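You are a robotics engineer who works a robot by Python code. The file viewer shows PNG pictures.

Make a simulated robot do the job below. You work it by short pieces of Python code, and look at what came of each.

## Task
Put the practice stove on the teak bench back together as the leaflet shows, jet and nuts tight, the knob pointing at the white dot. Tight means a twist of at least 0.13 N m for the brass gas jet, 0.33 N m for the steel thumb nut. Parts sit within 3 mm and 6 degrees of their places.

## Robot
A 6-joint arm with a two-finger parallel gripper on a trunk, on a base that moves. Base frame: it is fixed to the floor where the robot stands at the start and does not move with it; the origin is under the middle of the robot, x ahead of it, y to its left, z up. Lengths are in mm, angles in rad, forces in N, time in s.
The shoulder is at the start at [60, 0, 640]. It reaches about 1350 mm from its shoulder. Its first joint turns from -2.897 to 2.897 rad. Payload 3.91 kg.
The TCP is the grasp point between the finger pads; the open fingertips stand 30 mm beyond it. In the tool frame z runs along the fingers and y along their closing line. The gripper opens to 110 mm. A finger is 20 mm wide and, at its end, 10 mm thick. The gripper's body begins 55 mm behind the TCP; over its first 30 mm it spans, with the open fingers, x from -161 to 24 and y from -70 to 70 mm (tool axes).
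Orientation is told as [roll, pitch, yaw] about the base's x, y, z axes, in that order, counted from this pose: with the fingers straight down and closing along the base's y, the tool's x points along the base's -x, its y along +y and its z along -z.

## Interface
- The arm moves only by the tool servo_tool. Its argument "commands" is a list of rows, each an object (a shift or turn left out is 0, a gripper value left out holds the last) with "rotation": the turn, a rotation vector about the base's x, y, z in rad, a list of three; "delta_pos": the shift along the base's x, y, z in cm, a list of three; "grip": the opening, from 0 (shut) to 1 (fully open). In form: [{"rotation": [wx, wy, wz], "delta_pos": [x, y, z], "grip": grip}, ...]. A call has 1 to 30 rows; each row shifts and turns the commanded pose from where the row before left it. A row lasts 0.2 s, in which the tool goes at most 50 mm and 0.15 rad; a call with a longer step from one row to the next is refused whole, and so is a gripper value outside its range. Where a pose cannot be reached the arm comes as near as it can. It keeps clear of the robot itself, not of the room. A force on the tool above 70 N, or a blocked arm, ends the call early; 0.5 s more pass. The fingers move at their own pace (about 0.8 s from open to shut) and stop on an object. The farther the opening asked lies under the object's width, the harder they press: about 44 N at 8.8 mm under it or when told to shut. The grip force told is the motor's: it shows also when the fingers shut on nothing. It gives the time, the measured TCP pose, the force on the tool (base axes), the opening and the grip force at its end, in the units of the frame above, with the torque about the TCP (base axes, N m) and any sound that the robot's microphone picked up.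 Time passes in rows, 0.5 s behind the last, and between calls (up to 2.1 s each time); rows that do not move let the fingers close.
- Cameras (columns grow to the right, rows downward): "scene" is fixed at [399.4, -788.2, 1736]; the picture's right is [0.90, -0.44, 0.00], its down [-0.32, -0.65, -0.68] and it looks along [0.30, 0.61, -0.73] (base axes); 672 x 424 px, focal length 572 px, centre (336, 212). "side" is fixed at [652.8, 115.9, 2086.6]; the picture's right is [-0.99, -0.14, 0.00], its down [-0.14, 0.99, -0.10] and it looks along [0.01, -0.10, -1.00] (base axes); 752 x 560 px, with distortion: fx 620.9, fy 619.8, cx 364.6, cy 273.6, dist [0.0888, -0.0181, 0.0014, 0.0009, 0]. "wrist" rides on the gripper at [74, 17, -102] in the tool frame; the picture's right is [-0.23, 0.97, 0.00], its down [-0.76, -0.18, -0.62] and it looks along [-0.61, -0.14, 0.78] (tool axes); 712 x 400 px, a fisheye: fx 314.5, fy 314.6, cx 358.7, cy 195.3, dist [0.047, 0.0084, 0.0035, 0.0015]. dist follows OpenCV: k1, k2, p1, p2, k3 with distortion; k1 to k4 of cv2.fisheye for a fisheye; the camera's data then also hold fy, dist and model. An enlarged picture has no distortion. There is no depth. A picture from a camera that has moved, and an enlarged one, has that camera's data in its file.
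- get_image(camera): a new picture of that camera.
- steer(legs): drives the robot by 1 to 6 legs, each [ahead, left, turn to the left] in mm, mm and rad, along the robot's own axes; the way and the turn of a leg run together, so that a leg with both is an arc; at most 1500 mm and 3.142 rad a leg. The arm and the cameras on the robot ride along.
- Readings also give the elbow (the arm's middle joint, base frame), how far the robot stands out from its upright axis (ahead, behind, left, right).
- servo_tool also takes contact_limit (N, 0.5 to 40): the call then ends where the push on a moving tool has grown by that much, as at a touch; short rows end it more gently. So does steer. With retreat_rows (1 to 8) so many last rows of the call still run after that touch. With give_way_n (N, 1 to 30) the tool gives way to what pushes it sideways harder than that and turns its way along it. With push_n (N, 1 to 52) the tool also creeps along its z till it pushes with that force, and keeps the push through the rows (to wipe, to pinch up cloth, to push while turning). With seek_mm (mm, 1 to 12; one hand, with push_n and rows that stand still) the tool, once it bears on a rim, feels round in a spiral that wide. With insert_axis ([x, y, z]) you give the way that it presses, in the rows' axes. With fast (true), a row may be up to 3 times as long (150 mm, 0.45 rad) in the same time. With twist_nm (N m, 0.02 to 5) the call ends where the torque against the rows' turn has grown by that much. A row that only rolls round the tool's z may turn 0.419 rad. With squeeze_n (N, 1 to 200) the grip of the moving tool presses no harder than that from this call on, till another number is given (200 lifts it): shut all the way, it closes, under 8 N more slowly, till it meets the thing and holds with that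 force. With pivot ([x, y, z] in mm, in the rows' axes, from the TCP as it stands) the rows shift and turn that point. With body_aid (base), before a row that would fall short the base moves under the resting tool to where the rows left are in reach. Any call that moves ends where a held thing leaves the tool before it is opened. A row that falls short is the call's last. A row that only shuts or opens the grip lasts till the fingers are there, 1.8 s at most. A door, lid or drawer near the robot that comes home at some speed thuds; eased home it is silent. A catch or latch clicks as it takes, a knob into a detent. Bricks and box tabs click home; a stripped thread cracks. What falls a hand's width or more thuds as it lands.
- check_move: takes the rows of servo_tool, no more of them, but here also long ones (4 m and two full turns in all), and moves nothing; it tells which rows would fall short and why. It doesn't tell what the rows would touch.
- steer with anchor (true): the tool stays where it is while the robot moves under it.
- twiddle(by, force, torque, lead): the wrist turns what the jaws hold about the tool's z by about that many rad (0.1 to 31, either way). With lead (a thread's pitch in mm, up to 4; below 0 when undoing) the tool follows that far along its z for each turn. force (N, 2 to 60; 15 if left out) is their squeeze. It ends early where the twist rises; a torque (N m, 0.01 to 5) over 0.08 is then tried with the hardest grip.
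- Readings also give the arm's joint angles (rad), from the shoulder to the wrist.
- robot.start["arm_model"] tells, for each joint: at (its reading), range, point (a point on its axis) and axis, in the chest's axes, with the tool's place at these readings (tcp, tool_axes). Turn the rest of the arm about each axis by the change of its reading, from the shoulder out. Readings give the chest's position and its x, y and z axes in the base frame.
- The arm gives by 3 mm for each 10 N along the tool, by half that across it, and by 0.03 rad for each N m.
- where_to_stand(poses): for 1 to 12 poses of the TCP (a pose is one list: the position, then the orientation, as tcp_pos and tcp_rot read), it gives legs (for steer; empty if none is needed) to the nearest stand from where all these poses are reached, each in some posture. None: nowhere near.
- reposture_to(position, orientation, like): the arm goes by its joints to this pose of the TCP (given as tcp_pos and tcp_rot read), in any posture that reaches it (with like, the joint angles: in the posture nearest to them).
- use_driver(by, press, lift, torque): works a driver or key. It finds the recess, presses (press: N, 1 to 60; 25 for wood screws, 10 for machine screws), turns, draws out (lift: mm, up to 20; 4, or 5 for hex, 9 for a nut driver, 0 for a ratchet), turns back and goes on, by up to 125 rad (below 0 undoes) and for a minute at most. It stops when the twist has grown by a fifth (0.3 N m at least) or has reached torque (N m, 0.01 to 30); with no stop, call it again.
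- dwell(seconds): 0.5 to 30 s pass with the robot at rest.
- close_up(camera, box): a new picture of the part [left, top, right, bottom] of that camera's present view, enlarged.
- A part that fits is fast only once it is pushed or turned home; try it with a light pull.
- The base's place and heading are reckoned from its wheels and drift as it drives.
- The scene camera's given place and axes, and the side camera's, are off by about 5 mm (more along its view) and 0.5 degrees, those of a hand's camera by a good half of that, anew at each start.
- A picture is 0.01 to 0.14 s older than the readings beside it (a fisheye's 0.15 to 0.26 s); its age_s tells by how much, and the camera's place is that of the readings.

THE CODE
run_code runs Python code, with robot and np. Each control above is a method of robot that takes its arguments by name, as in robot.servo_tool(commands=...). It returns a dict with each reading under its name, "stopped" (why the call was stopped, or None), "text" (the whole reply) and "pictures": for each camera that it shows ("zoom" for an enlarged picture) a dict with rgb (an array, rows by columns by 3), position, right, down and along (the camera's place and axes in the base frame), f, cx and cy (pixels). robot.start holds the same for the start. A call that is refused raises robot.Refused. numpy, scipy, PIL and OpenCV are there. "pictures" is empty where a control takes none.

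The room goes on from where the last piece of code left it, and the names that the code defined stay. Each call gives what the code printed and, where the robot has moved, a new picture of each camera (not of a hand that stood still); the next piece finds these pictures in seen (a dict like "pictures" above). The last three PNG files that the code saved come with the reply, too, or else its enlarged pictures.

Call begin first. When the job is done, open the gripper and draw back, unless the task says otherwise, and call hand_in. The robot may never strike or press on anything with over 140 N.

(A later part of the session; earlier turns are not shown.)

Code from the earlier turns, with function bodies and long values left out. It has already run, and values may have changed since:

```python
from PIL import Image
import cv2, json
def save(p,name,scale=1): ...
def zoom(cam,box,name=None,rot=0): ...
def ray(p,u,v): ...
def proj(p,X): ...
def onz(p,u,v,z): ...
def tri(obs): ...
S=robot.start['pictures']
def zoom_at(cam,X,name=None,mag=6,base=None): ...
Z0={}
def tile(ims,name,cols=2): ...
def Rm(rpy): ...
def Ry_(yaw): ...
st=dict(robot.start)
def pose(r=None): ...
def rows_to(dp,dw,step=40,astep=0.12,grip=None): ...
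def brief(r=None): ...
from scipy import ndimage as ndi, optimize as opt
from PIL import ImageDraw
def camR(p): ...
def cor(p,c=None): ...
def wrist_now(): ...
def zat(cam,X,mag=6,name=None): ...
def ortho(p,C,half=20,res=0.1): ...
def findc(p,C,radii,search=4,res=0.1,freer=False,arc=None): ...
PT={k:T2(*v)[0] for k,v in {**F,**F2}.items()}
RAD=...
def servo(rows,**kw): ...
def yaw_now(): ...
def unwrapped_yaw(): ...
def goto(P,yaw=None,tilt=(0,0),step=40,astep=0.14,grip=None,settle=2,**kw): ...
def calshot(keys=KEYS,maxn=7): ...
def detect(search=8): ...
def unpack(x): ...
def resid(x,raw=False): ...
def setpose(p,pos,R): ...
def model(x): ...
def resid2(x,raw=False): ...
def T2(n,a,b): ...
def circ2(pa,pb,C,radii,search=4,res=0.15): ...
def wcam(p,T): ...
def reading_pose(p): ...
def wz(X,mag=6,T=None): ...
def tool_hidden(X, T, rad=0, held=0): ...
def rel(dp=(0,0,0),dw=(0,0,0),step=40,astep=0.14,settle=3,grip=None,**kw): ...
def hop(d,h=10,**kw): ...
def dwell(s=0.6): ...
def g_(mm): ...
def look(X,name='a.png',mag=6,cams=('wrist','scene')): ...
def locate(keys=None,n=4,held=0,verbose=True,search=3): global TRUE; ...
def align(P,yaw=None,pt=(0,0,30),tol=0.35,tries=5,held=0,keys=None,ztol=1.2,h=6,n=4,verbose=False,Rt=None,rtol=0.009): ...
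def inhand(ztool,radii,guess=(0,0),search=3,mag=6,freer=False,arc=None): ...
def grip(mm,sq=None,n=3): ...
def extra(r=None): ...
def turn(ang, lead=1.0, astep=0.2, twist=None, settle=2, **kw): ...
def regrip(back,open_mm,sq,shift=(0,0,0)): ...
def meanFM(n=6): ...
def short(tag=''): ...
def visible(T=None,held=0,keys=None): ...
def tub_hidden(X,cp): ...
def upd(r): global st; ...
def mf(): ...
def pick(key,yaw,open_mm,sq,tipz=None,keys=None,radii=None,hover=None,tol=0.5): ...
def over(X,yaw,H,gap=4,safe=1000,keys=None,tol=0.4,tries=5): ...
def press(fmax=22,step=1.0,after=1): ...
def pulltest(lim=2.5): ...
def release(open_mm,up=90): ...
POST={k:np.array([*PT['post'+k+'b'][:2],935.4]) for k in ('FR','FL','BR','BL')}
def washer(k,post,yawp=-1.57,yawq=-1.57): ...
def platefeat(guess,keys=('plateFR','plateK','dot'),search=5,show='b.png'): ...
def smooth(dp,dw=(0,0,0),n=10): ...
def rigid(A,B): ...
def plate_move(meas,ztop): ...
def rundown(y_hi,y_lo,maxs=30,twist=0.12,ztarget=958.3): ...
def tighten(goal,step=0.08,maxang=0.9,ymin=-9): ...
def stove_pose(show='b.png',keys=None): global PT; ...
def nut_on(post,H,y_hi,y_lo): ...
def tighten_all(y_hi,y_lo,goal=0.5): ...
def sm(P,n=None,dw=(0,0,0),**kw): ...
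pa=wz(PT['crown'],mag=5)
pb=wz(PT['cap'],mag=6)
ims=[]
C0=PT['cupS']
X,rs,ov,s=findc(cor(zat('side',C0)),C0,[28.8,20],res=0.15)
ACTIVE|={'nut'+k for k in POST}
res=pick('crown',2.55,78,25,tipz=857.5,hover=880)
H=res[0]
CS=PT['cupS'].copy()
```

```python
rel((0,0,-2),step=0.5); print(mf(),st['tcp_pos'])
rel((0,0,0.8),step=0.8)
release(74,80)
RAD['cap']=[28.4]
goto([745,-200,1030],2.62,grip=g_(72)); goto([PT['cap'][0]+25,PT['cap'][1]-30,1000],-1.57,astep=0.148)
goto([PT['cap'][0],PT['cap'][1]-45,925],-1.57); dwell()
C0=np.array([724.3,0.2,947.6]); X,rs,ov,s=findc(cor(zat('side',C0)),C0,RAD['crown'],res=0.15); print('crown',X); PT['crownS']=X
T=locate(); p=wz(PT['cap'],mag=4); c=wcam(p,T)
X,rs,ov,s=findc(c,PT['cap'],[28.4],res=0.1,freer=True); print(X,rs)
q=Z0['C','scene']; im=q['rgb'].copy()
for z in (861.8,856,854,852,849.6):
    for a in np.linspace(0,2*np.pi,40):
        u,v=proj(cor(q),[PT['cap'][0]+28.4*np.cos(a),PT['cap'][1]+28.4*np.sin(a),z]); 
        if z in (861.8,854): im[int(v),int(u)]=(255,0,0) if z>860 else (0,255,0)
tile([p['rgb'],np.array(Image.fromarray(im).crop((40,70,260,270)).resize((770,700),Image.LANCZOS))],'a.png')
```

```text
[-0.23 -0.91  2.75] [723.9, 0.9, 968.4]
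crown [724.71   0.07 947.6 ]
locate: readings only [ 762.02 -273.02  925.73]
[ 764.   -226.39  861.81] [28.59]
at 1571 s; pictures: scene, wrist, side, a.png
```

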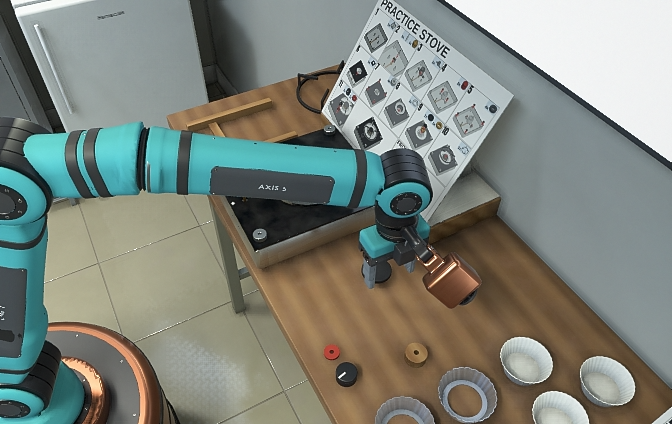

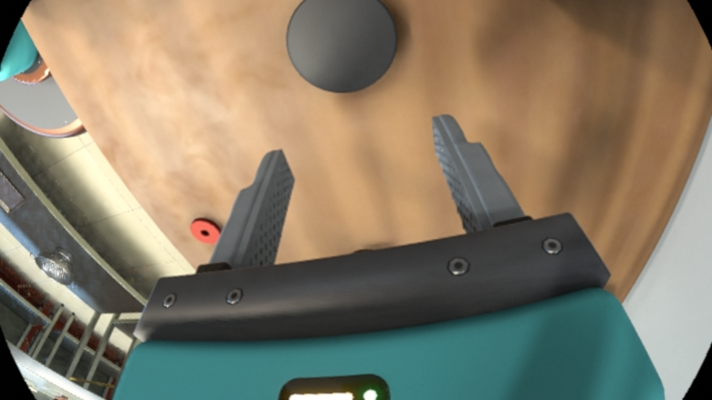

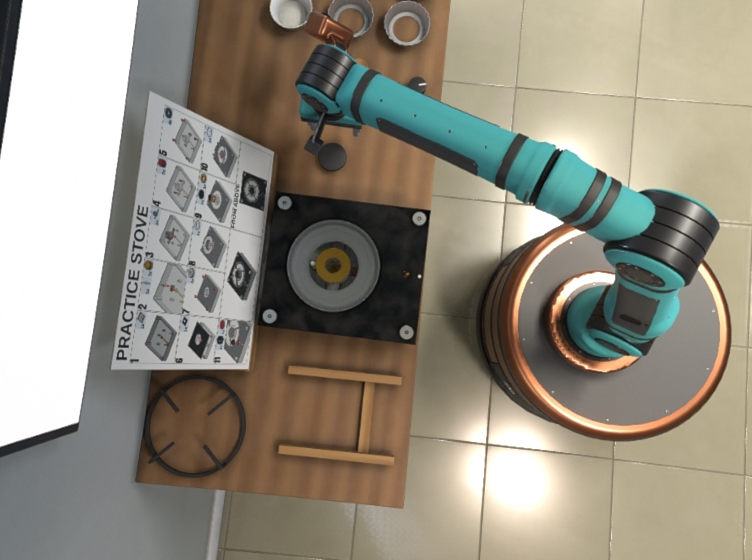

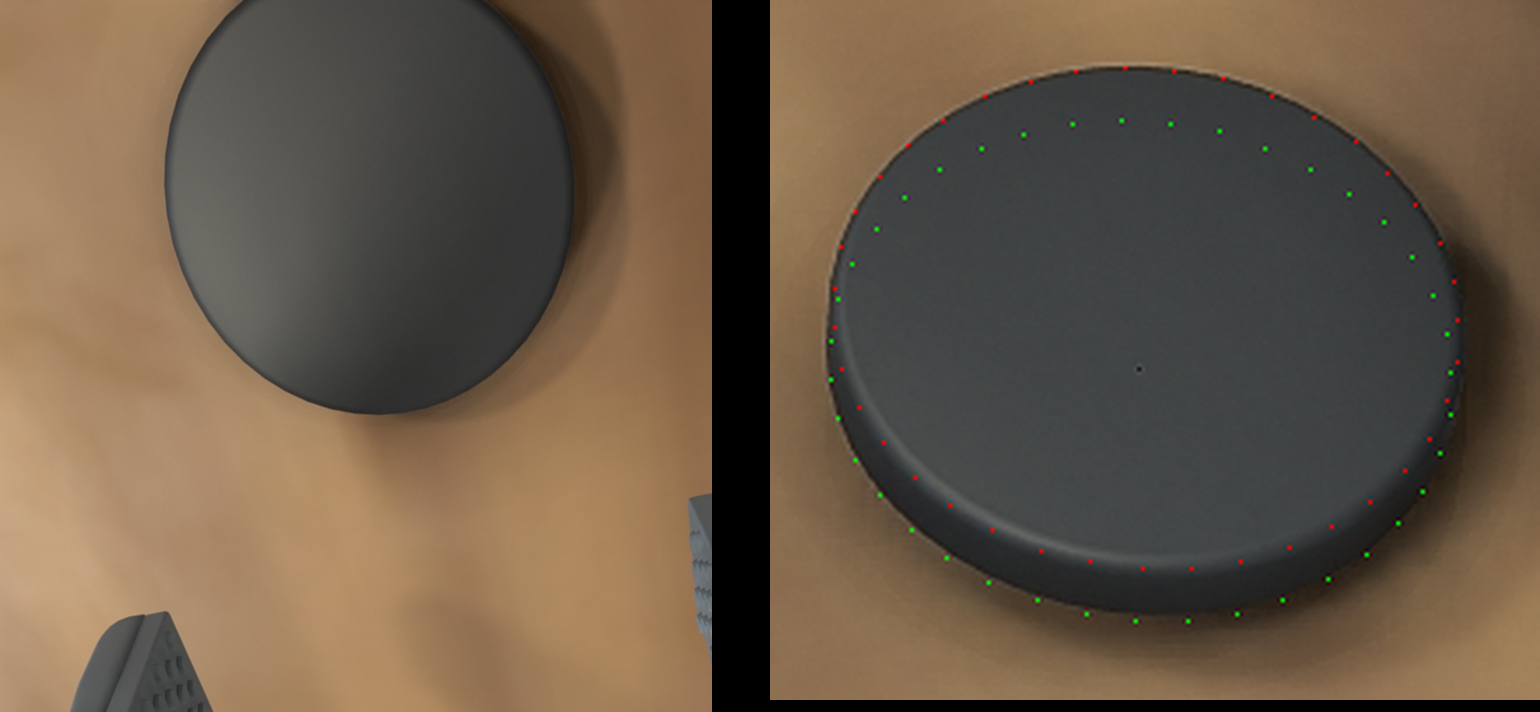

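```python
rel((0,0,75))
res=pick('cap',-1.57,72,22,tipz=856.4,hover=876,keys=['cap']); H=res[0]; print(H,mf())
rel((0,0,105)); goto([700,-180,1035],2.62,astep=0.148)
CR=PT['crownS'].copy()
T=over(CR,2.62,H,gap=5,safe=1030,keys=['nutBL','nutFR'],tol=0.4)
r=rel((0,0,-14),step=0.8,contact_limit=3); dwell(); print(mf(),'spigot bottom',st['tcp_pos'][2]-H[2]); look(CR+[0,0,5],mag=4);
```

```text
align err [0.5  1.16 1.25] rot [ 1.11 -1.58  1.94]
  align err [0.23 0.06 0.09] rot [ 0.11 -2.08  0.18]
locate ['cap'] P [ 763.5  -227.39  886.46] rpy(mrad) [   -1.78    -0.96 -1572.85] d [-0.35 -0.2   0.16] maxres 0.01
in tool before grip [ 0.11  0.19 24.65] tip z 856.4638523189114
w 56.5 gf 21.3 [-0.7, 0.7, 0.8]
in hand [-0.28  0.2  24.65] w 56.5
[-0.28  0.2  36.86] [ 0.22  0.2  -1.32]
locate ['nutBL', 'nutFR'] P [723.04  -1.73 997.54] rpy(mrad) [   0.23   -2.87 2624.9 ] d [-0.39  0.04 -2.11] maxres 0.01
  align err [ 2.12  1.79 -8.08] rot [-1.23 -2.61 -4.9 ]
locate ['nutBL', 'nutFR'] P [725.84  -0.16 989.43] rpy(mrad) [  -0.45   -3.85 2624.69] d [ 0.07  0.24 -1.  ] maxres 0.02
  align err [-0.67  0.18  0.04] rot [-2.3  -3.11 -4.69]
locate ['nutBL', 'nutFR'] P [725.27  -0.21 989.45] rpy(mrad) [  -0.72   -3.7  2624.6 ] d [ 0.39  0.44 -0.78] maxres 0.02
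  align err [-0.1   0.22  0.01] rot [-2.46 -2.86 -4.6 ]
STOPPED: stopped in row 15: the force on the tool changed by as much as was asked; the commanded pose now lies on the row's line, as far along as the tool got
[ 0.12 -1.    0.89] spigot bottom 944.1361476810886
at 1605 s; pictures: scene, wrist, side, hand.png, b.png, a.png
```

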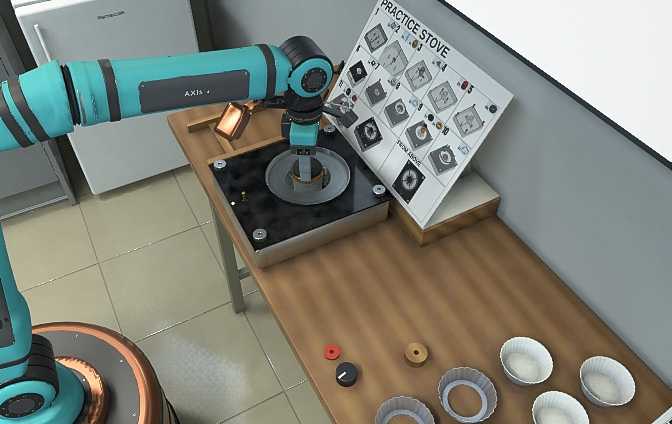

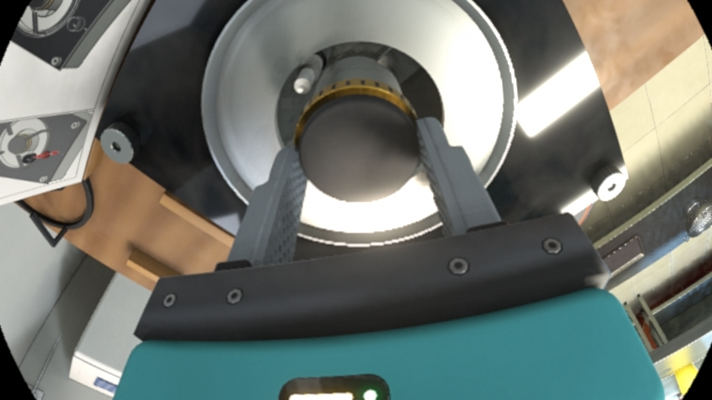

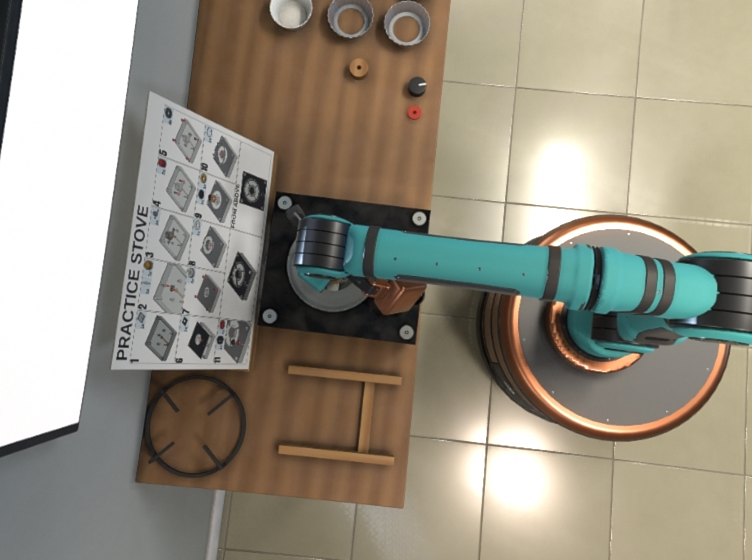

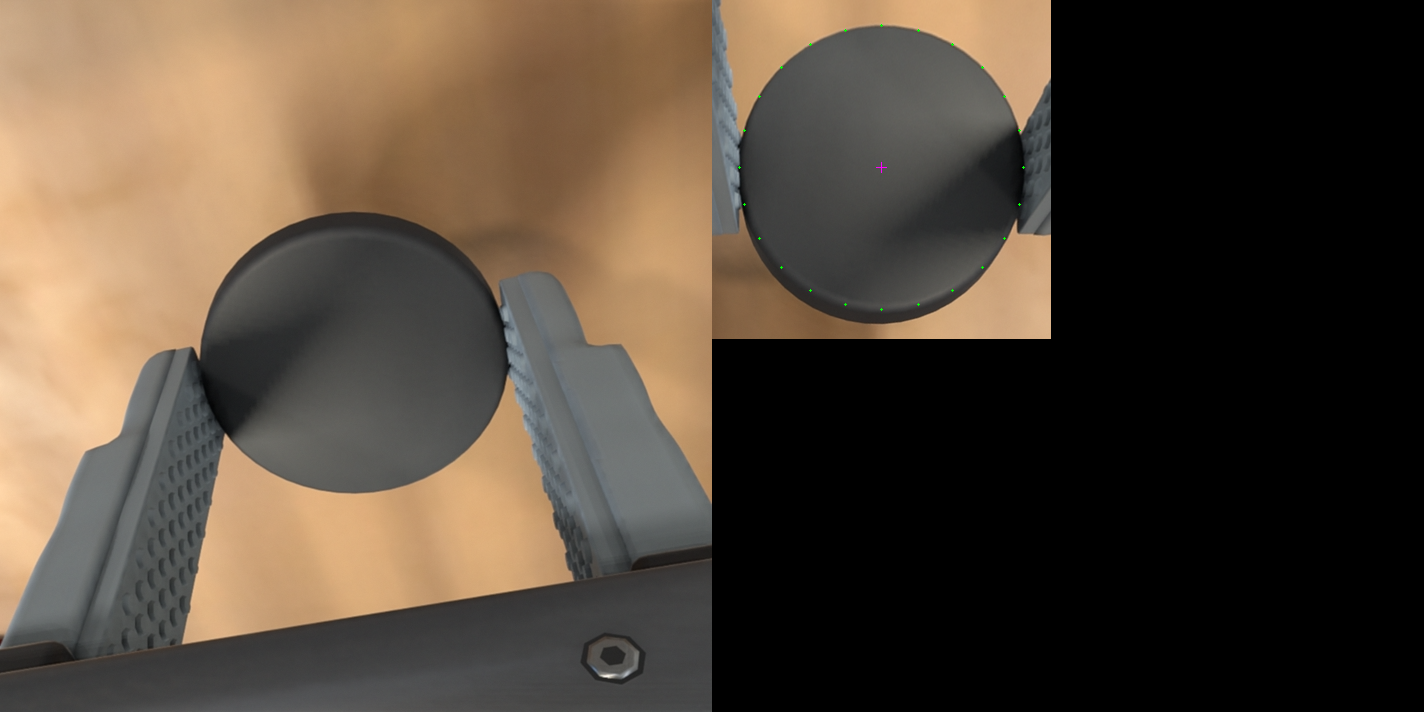

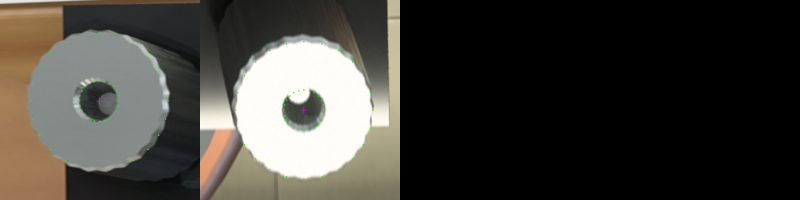

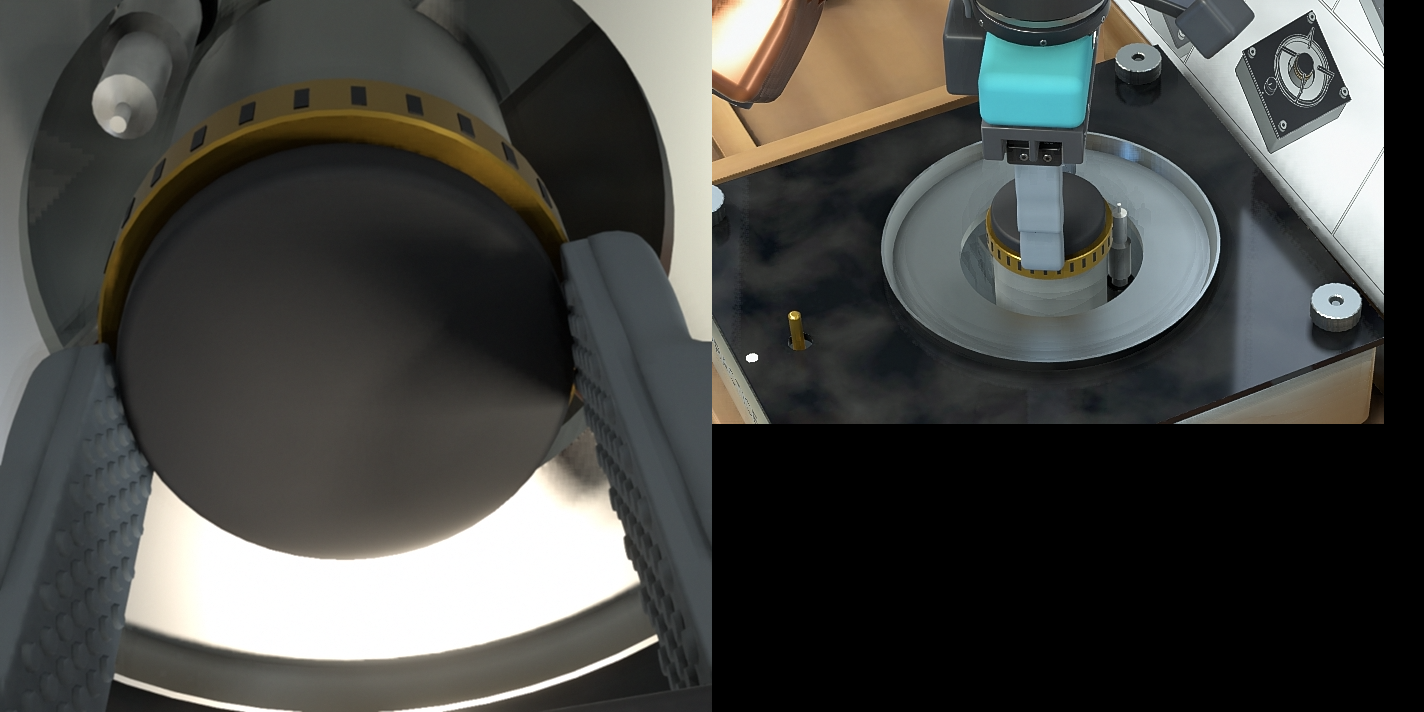

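```python
rel((0,0,-1.5),step=0.5); print(mf(),st['tcp_pos'])
rel((0,0,1.2),step=0.6)
release(66,80)
goto([700,200,1060],2.62); goto([720,400,1060],2.62); dwell()
C0=np.array([724.7,0.1,954.1]); X,rs,e,im=circ2(zat('side',C0),zat('scene',C0),C0,[28.4],search=2); print('cap',X,rs,e)
C0=np.array([724.5,-0.4,937.8]); X,rs,e,im2=circ2(zat('side',C0,mag=5),zat('scene',C0,mag=4),C0,[85.5],search=2,res=0.25); print('tray rim',X,rs,e)
tile(im+im2,'b.png',4)
pa=zat('scene',[725,0,945],mag=6); pb=zat('side',[947,335,870],mag=5.5); GRp=pb; tile([pa['rgb'],pb['rgb']],'a.png')
```

```text
[ 0.11 -1.17  2.9 ] [725.5, 1.1, 981.0]
cap [723.79  -0.55 956.86] [28.48] 0.03532229275897349
tray rim [724.77  -0.94 935.38] [86.16] 0.05218731094939911
at 1615 s; pictures: scene, wrist, side, b.png, a.png
```

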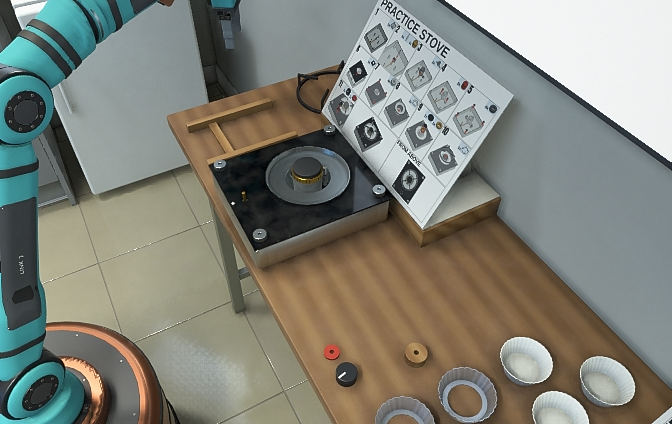

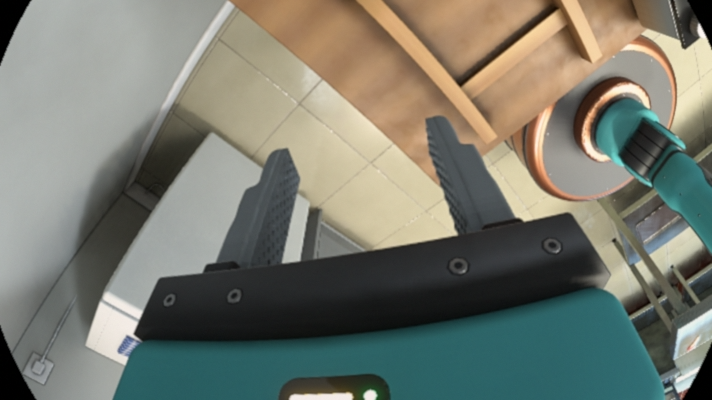

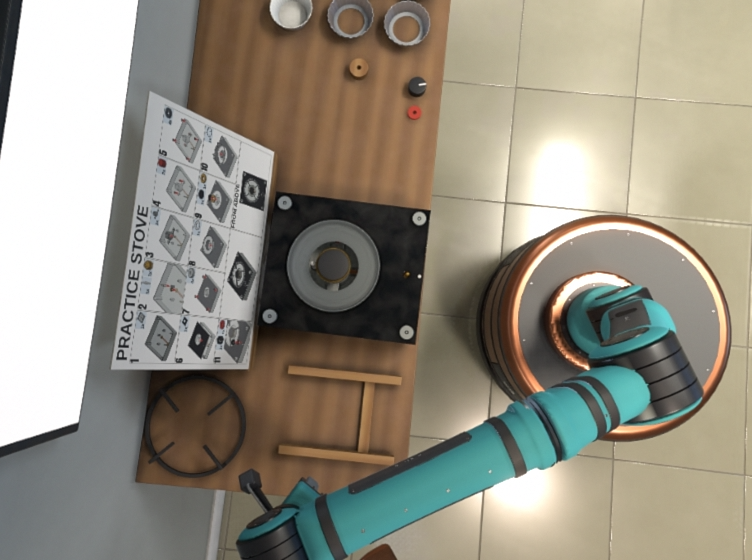

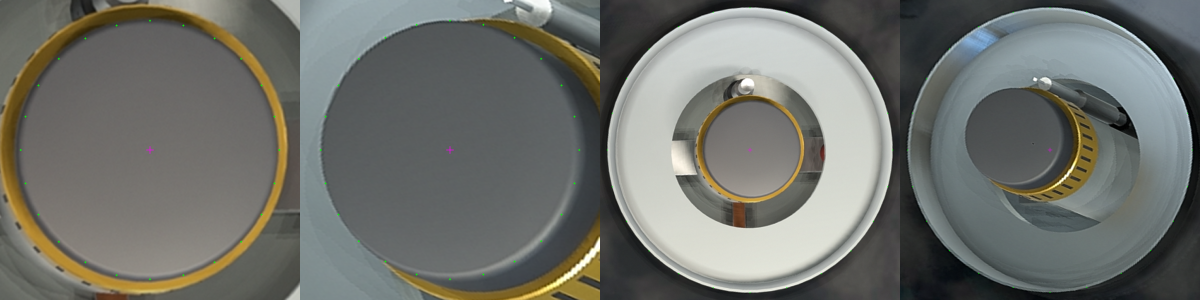

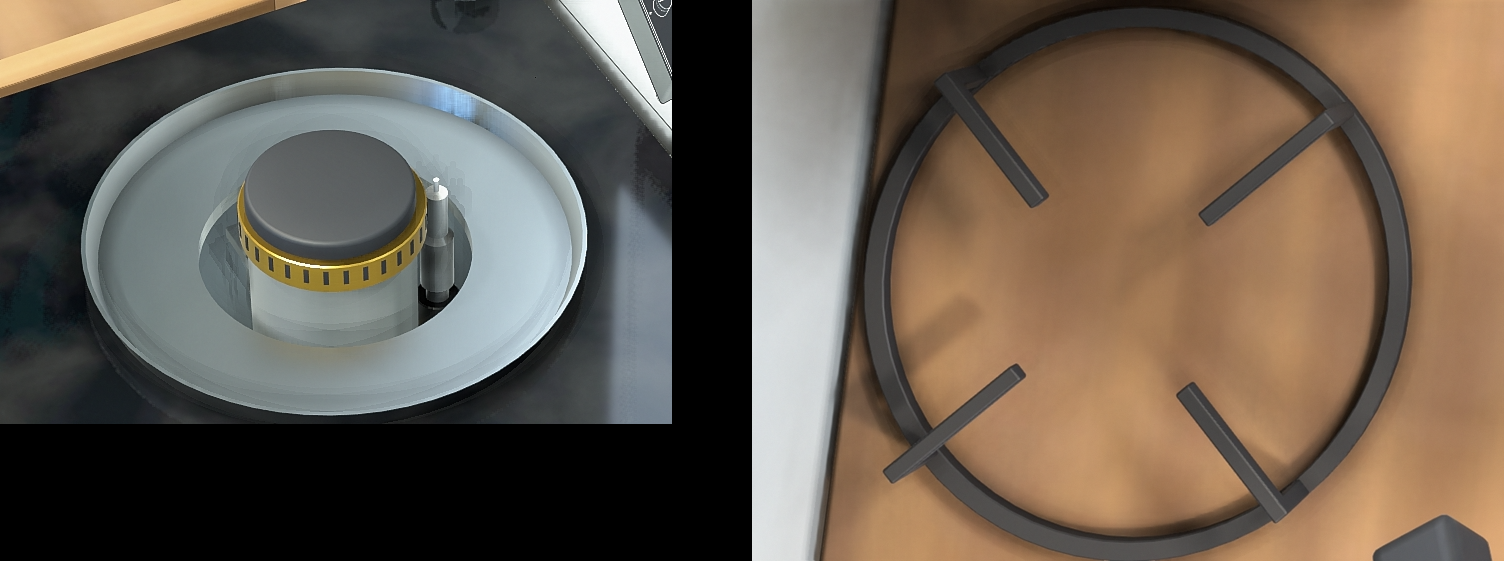

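```python
X,rs,e,im=circ2(Z0['C','side'],Z0['C','scene'],PT['cap'],[28.4],search=2); print('cap on bench',X,rs,e)
pa=zat('side',[725,0,950]); pb=zat('scene',[725,0,950])
def overlay(p,circs,crop=None,sc=3):
    q=cor(p); im=Image.fromarray(p['rgb']).resize((p['rgb'].shape[1]*sc,p['rgb'].shape[0]*sc),Image.BICUBIC); d=ImageDraw.Draw(im)
    for C,r,col in circs:
        for a in np.linspace(0,2*np.pi,60,endpoint=False):
            u,v=proj(q,[C[0]+r*np.cos(a),C[1]+r*np.sin(a),C[2]])*sc; d.ellipse([u-1.2,v-1.2,u+1.2,v+1.2],fill=col)
    u,v=proj(q,circs[0][0])*sc; h=crop*sc; return im.crop((int(u-h),int(v-h*0.8),int(u+h),int(v+h)))
a=overlay(pb,[([723.8,-0.5,956.9],28.4,'red'),([723.8,-0.5,950.4],28.4,'lime'),([724.7,0.07,947.6],31.7,'blue'),([724.7,0.07,935.6],31.7,'cyan')],115)
b=overlay(Z0['C','scene'],[([X[0],X[1],X[2]],28.4,'red'),([X[0],X[1],X[2]-6.5],28.4,'lime')],115)
tile([a,b],'a.png')
```

```text
cap on bench [ 763.98 -226.9   861.52] [28.47] 0.07170505582189697
at 1615 s; pictures: a.png
```

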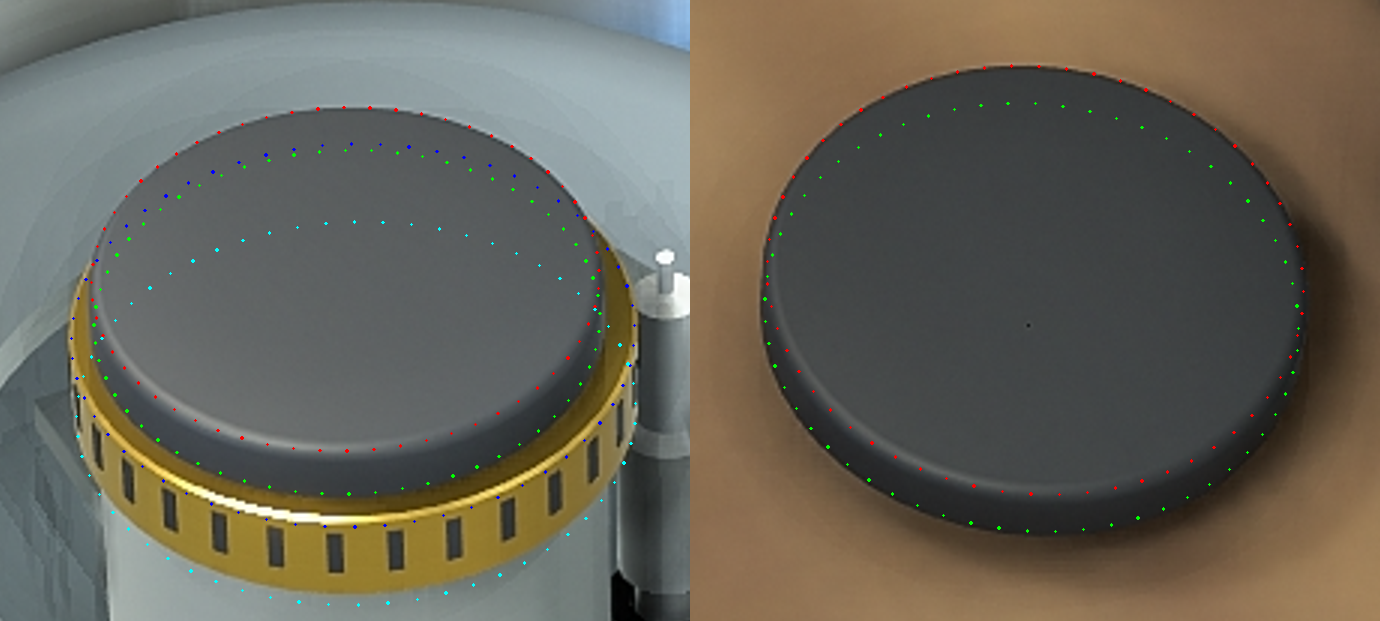

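```python
LBR,_=tri([(cor(S['scene']),422,228),(cor(S['side']),275,152)]);LBL,_=tri([(cor(S['scene']),322,112),(cor(S['side']),249,370)]);LTR,_=tri([(cor(S['scene']),515,95),(cor(S['side']),150,93)])
e1=(LBR-LBL)/np.linalg.norm(LBR-LBL); e2=LTR-LBR; e2-=e1*(e2@e1); e2/=np.linalg.norm(e2)
Cq=LBR-e1*105+e2*50; p=zat('scene',Cq); g=np.arange(-350,351)*0.16
X=Cq+g[None,:,None]*e1-g[:,None,None]*e2; uv=proj(cor(p),X.reshape(-1,3)).reshape(701,701,2).astype(np.float32)
a=cv2.remap(p['rgb'],uv[...,0],uv[...,1],cv2.INTER_CUBIC)
c=cor(GRp); tips={k:onz(c,*uv_,889) for k,uv_ in {'A':(287,202),'B':(453,219),'C':(435,389),'D':(267,371),'Ao':(191,77),'Co':(529,516),'Do':(138,476)}.items()}
print(tips); GC=np.mean([tips[k] for k in 'ABCD'],0); print(GC)
for k,v in tips.items(): print(k,np.degrees(np.arctan2(v[1]-GC[1],v[0]-GC[0])),np.linalg.norm(v-GC))
X,rs,ov,s=findc(c,[GC[0],GC[1],857.5],[90,98],res=0.3,freer=True); print(X,rs)
tile([a,ov],'a.png')
```

```text
{'A': array([976.71, 308.8 , 889.  ]), 'B': array([919.45, 306.46, 889.  ]), 'C': array([916.18, 363.54, 889.  ]), 'D': array([973.9 , 365.67, 889.  ]), 'Ao': array([1016.52,  271.75,  889.  ]), 'Co': array([877.62, 400.72, 889.  ]), 'Do': array([1011.43,  406.31,  889.  ])}
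[946.56 336.12 889.  ]
A -42.183112344938664 40.683574412534284
B -132.42961286581885 40.181765390211254
C 137.9238460571701 40.92850740674648
D 47.22238227573271 40.25996507869592
Ao -42.619055380055215 95.0658420142842
Co 136.86250155733416 94.47825309026945
Do 47.2566956071693 95.57949287848166
[945.9  335.65 857.5 ] [87.57 95.9 ]
at 1615 s; pictures: a.png
```

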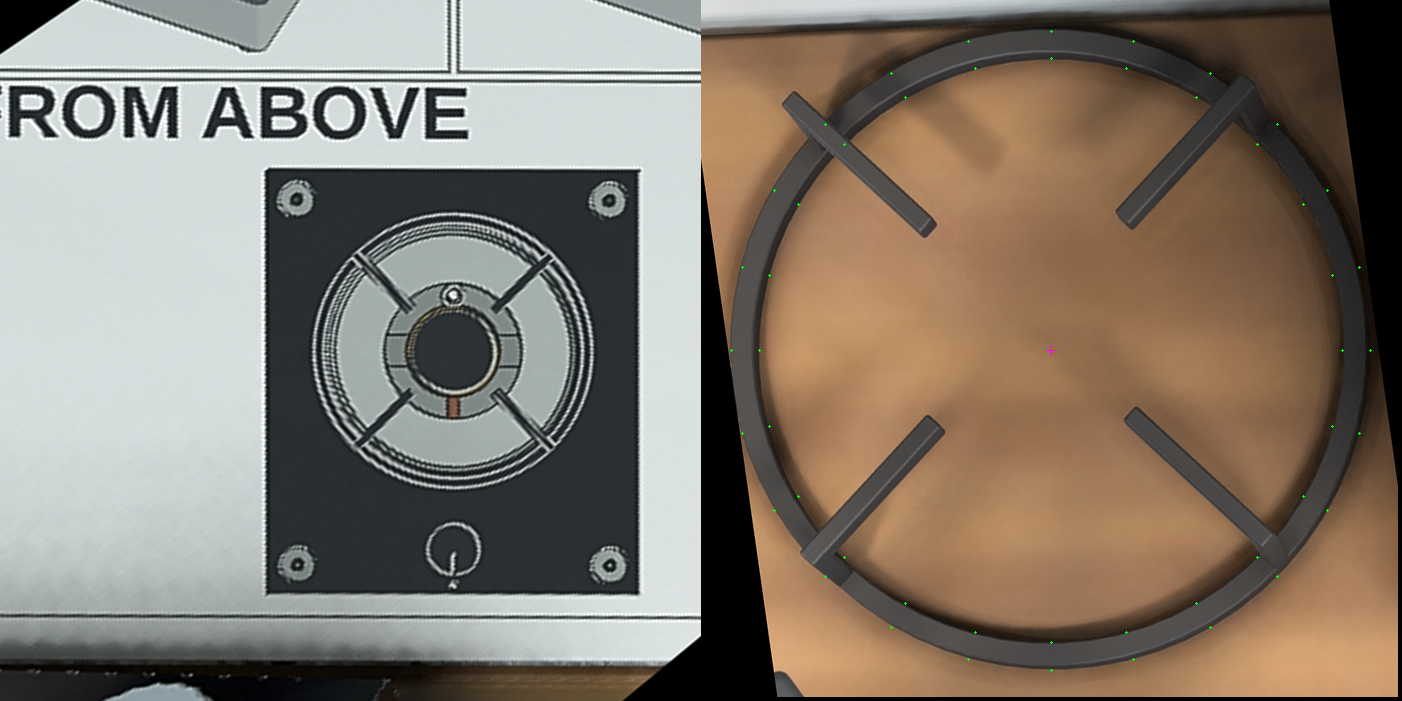

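```python
GC=np.array([946.3,335.9,889]); YG=np.radians(137.4); ua=np.array([np.cos(YG),np.sin(YG),0]); G0=GC+52*ua
goto([860,380,1020],YG,grip=g_(30)); goto([G0[0],G0[1],960],YG,step=20); goto([G0[0],G0[1],930],YG,step=15); dwell()
p=wz(GC+[-15,15,-5],mag=2.2); T=reading_pose(p); im,n=ortho(wcam(p,T),GC,75,0.22); im=im.copy()
for k in 'ABCD':
    v=tips[k]; cv2.drawMarker(im,(int(n-(v[1]-GC[1])/0.22),int(n-(v[0]-GC[0])/0.22)),(255,0,0),cv2.MARKER_CROSS,10,1)
print(T[0],G0)
r=rel((G0[0]-T[0][0],G0[1]-T[0][1],904-T[0][2]),step=3,contact_limit=3); brief(); dwell()
if not r['stopped']:
    servo([{'grip':g_(14)},{}]); servo([{'grip':0.0},{},{},{},{}],squeeze_n=10); servo([{'grip':0.0},{},{},{}],squeeze_n=200); brief()
    rel((0,0,10),step=1); Fm,M=meanFM(3); print(Fm,M,st['width'],st['tcp_pos'],st['tcp_rot'])
p2=wz(GC+[-15,15,5],mag=2.2); tile([im,p2['rgb']],'a.png')
```

```text
[907.94 371.91 927.93] [908.02 371.1  889.  ]
t 1622.7 p [908.2 369.6 904.5] rot [-0.002, -0.002, 2.407] F [0.2, 0.0, 0.5] M [0.01, -0.01, 0.0] w 30.6 gf 0.0 stop None
t 1627.2 p [908.4 370.7 904. ] rot [0.006, 0.002, 2.404] F [-0.8, -0.6, 2.3] M [-0.23, -0.26, -0.07] w 5.2 gf 43.8 stop None
[-0.23  0.17 -3.23] [0.12 0.12 0.01] 5.1 [909.0, 370.2, 914.2] [0.004, 0.002, 2.404]
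at 1631 s; pictures: scene, wrist, side, a.png
```

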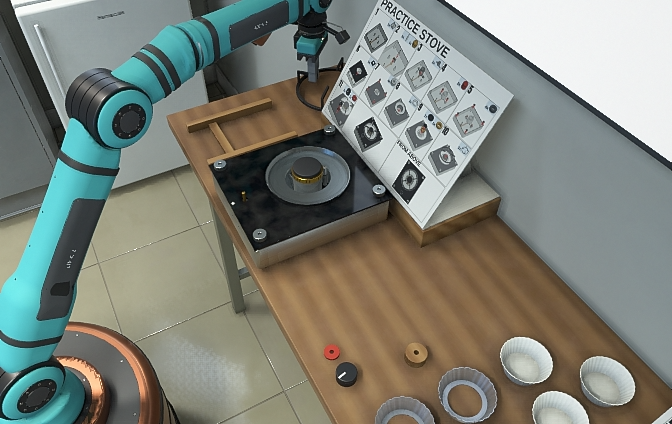

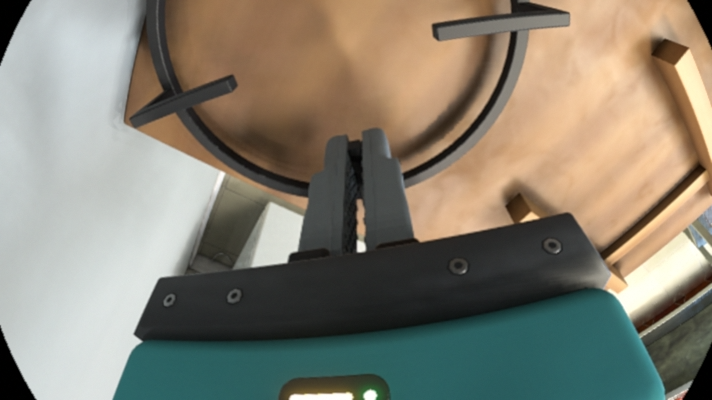

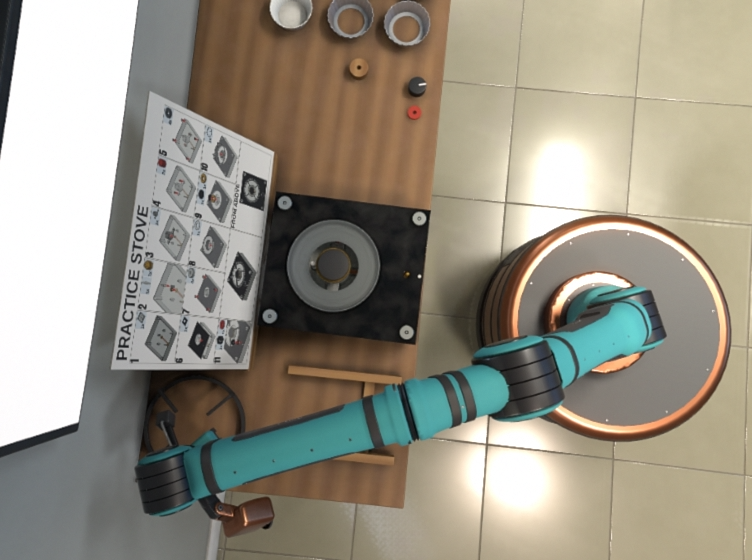

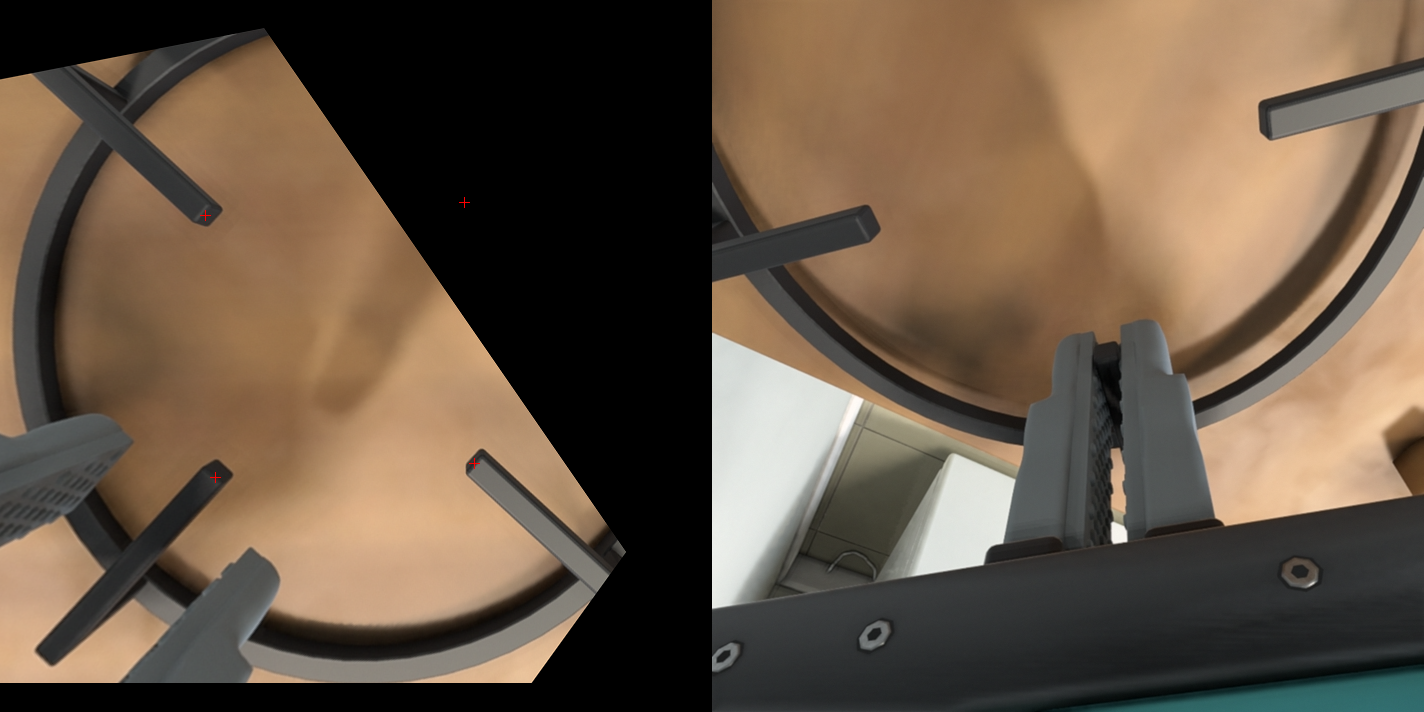

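```python
NC=np.mean([PT['nut'+k] for k in POST],0); SA2=np.arctan2(*(PT['nutBR']+PT['nutBL']-PT['nutFR']-PT['nutFL'])[[1,0]]); SCN=NC+22.1*np.array([np.cos(SA2),np.sin(SA2),0]); print(SCN,SA2)
YG2=SA2+np.radians(135); dyaw=YG2-YG; print(dyaw)
GT=np.array([724.8,-0.7,0]); G1=GT+52*np.array([np.cos(YG2),np.sin(YG2),0])
sm([860,380,960]); sm([720,370,1025]); sm([G1[0],G1[1],1025],dw=(0,0,YG2-unwrapped_yaw())); sm([G1[0],G1[1],998]); dwell(); print(mf(),st['moment'],st['tcp_pos'],st['tcp_rot'])
zr=st['tcp_pos'][2]-(904-857.5)
pa=zat('side',[GT[0],GT[1],zr],mag=5); pb=zat('scene',[GT[0],GT[1],zr],mag=4.2)
a=overlay(pa,[([GT[0],GT[1],zr],95.8,'red'),([GT[0],GT[1],zr],87.7,'lime')],290,sc=1); b=overlay(pb,[([GT[0],GT[1],zr],95.8,'red'),([GT[0],GT[1],zr],87.7,'lime')],260,sc=2)
tile([a,b],'a.png')
```

```text
[724.93  -0.37 937.  ] 0.0227921530602296
-0.01909574898763422
[ 0.14 -0.17 -3.78] [0.09, 0.12, -0.01] [685.7, 36.3, 998.8] [0.003, 0.0, 2.381]
at 1643 s; pictures: scene, wrist, side
```

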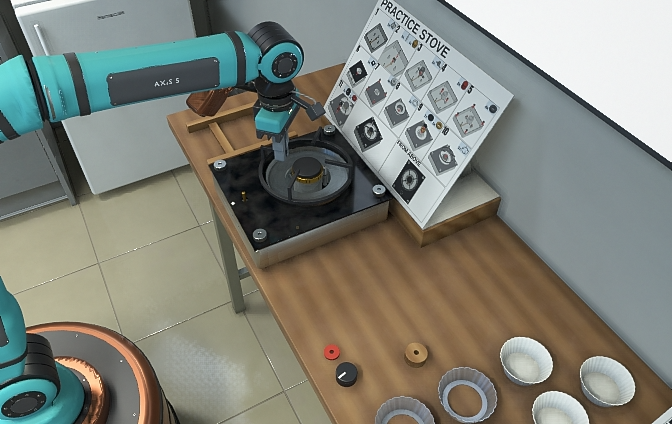

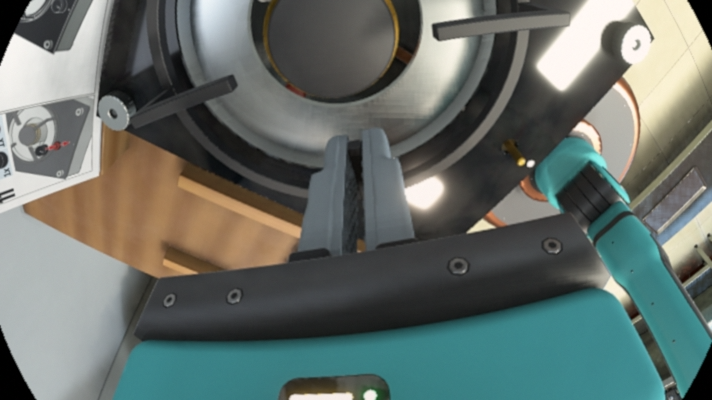

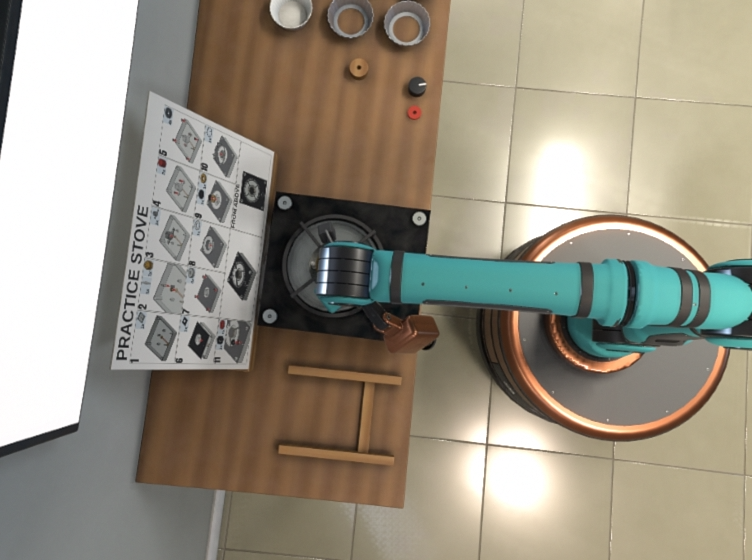

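View /workdir/runs/start0/a.png

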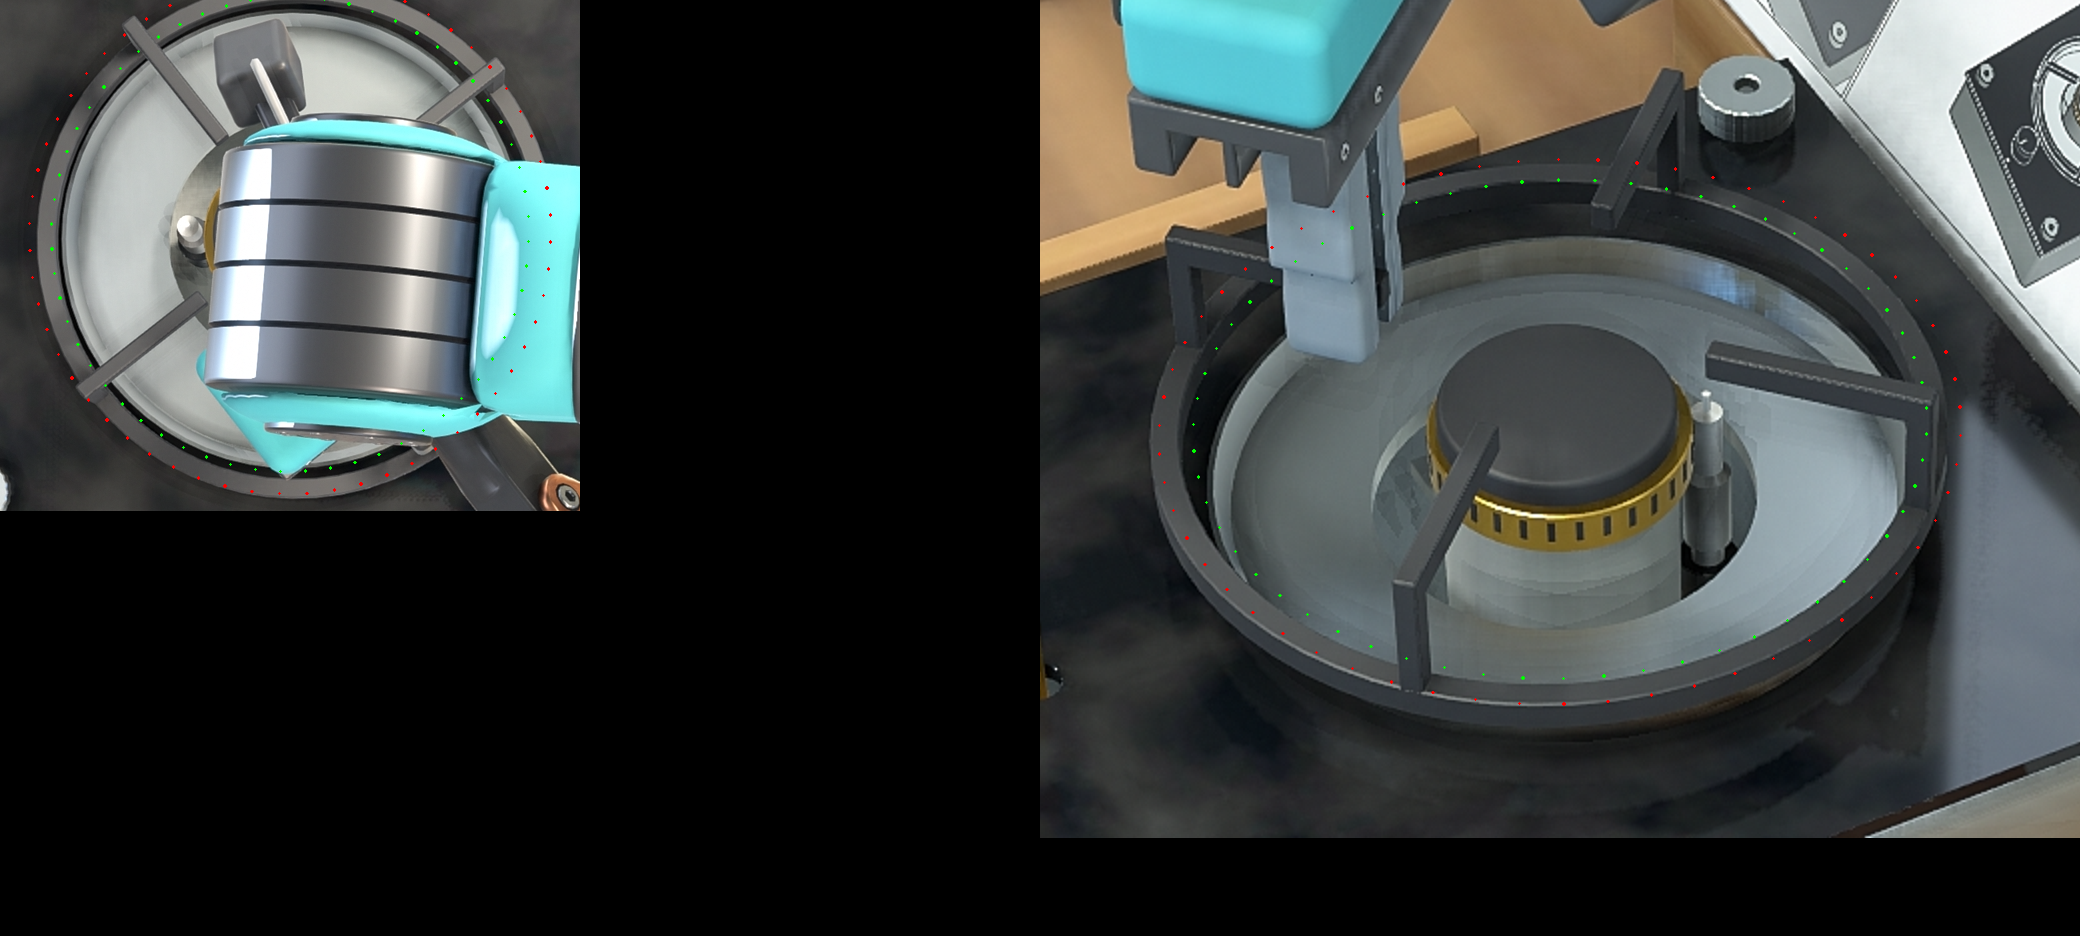

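```python
def ringfit(C0,radii=(87.9,95.6),arcs={'side':(-125,100),'scene':(-200,95)},show='a.png'):
    ps={'side':zat('side',C0,mag=4.7),'scene':zat('scene',C0,mag=4.2)}; Gd={}
    for k,p in ps.items():
        f=ndi.gaussian_filter(p['rgb'].astype(np.float32),(1,1,0)); Gd[k]=(np.stack([cv2.Sobel(f[...,j],cv2.CV_32F,1,0)/8 for j in range(3)],-1),np.stack([cv2.Sobel(f[...,j],cv2.CV_32F,0,1)/8 for j in range(3)],-1),cor(p))
    def pts(v,r,th): 
        x=r*np.cos(th);y=r*np.sin(th); return np.stack([v[0]+x,v[1]+y,v[2]+(v[3]*x+v[4]*y)/100],1)
    def sc(v):
        s=0
        for k,(gx,gy,c) in Gd.items():
            th=np.radians(np.linspace(*arcs[k],150))
            for r in radii:
                a=proj(c,pts(v,r,th)); t=proj(c,pts(v,r,th+0.001))-a; nrm=np.stack([t[:,1],-t[:,0]],1); nrm/=np.linalg.norm(nrm,axis=1)[:,None]
                x=(a[:,:1]-0.5).astype(np.float32);y=(a[:,1:]-0.5).astype(np.float32)
                g=cv2.remap(gx,x,y,cv2.INTER_LINEAR)[:,0]*nrm[:,:1]+cv2.remap(gy,x,y,cv2.INTER_LINEAR)[:,0]*nrm[:,1:]
                s+=np.sqrt(np.linalg.norm(g,axis=1)+0.3).mean()
        return -s
    o=opt.differential_evolution(sc,[(C0[0]-4,C0[0]+4),(C0[1]-4,C0[1]+4),(C0[2]-4,C0[2]+4),(-3,3),(-3,3)],seed=1,maxiter=60,popsize=14,tol=1e-4); v=o.x
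    ims=[]
    for k,p in ps.items():
        im=cv2.resize(p['rgb'],None,fx=1.35,fy=1.35,interpolation=cv2.INTER_CUBIC)
        for r in radii:
            for q in proj(cor(p),pts(v,r,np.linspace(0,2*np.pi,60)))*1.35: cv2.circle(im,(int(q[0]),int(q[1])),1,(255,0,0),-1)
        ims.append(im[:,:980])
    tile(ims,show); return v
v=ringfit(np.array([722.3,0.8,951])); print(v)
```

```text
[722.23   0.87 950.86  -0.44   0.49]
at 1643 s; pictures: a.png
```

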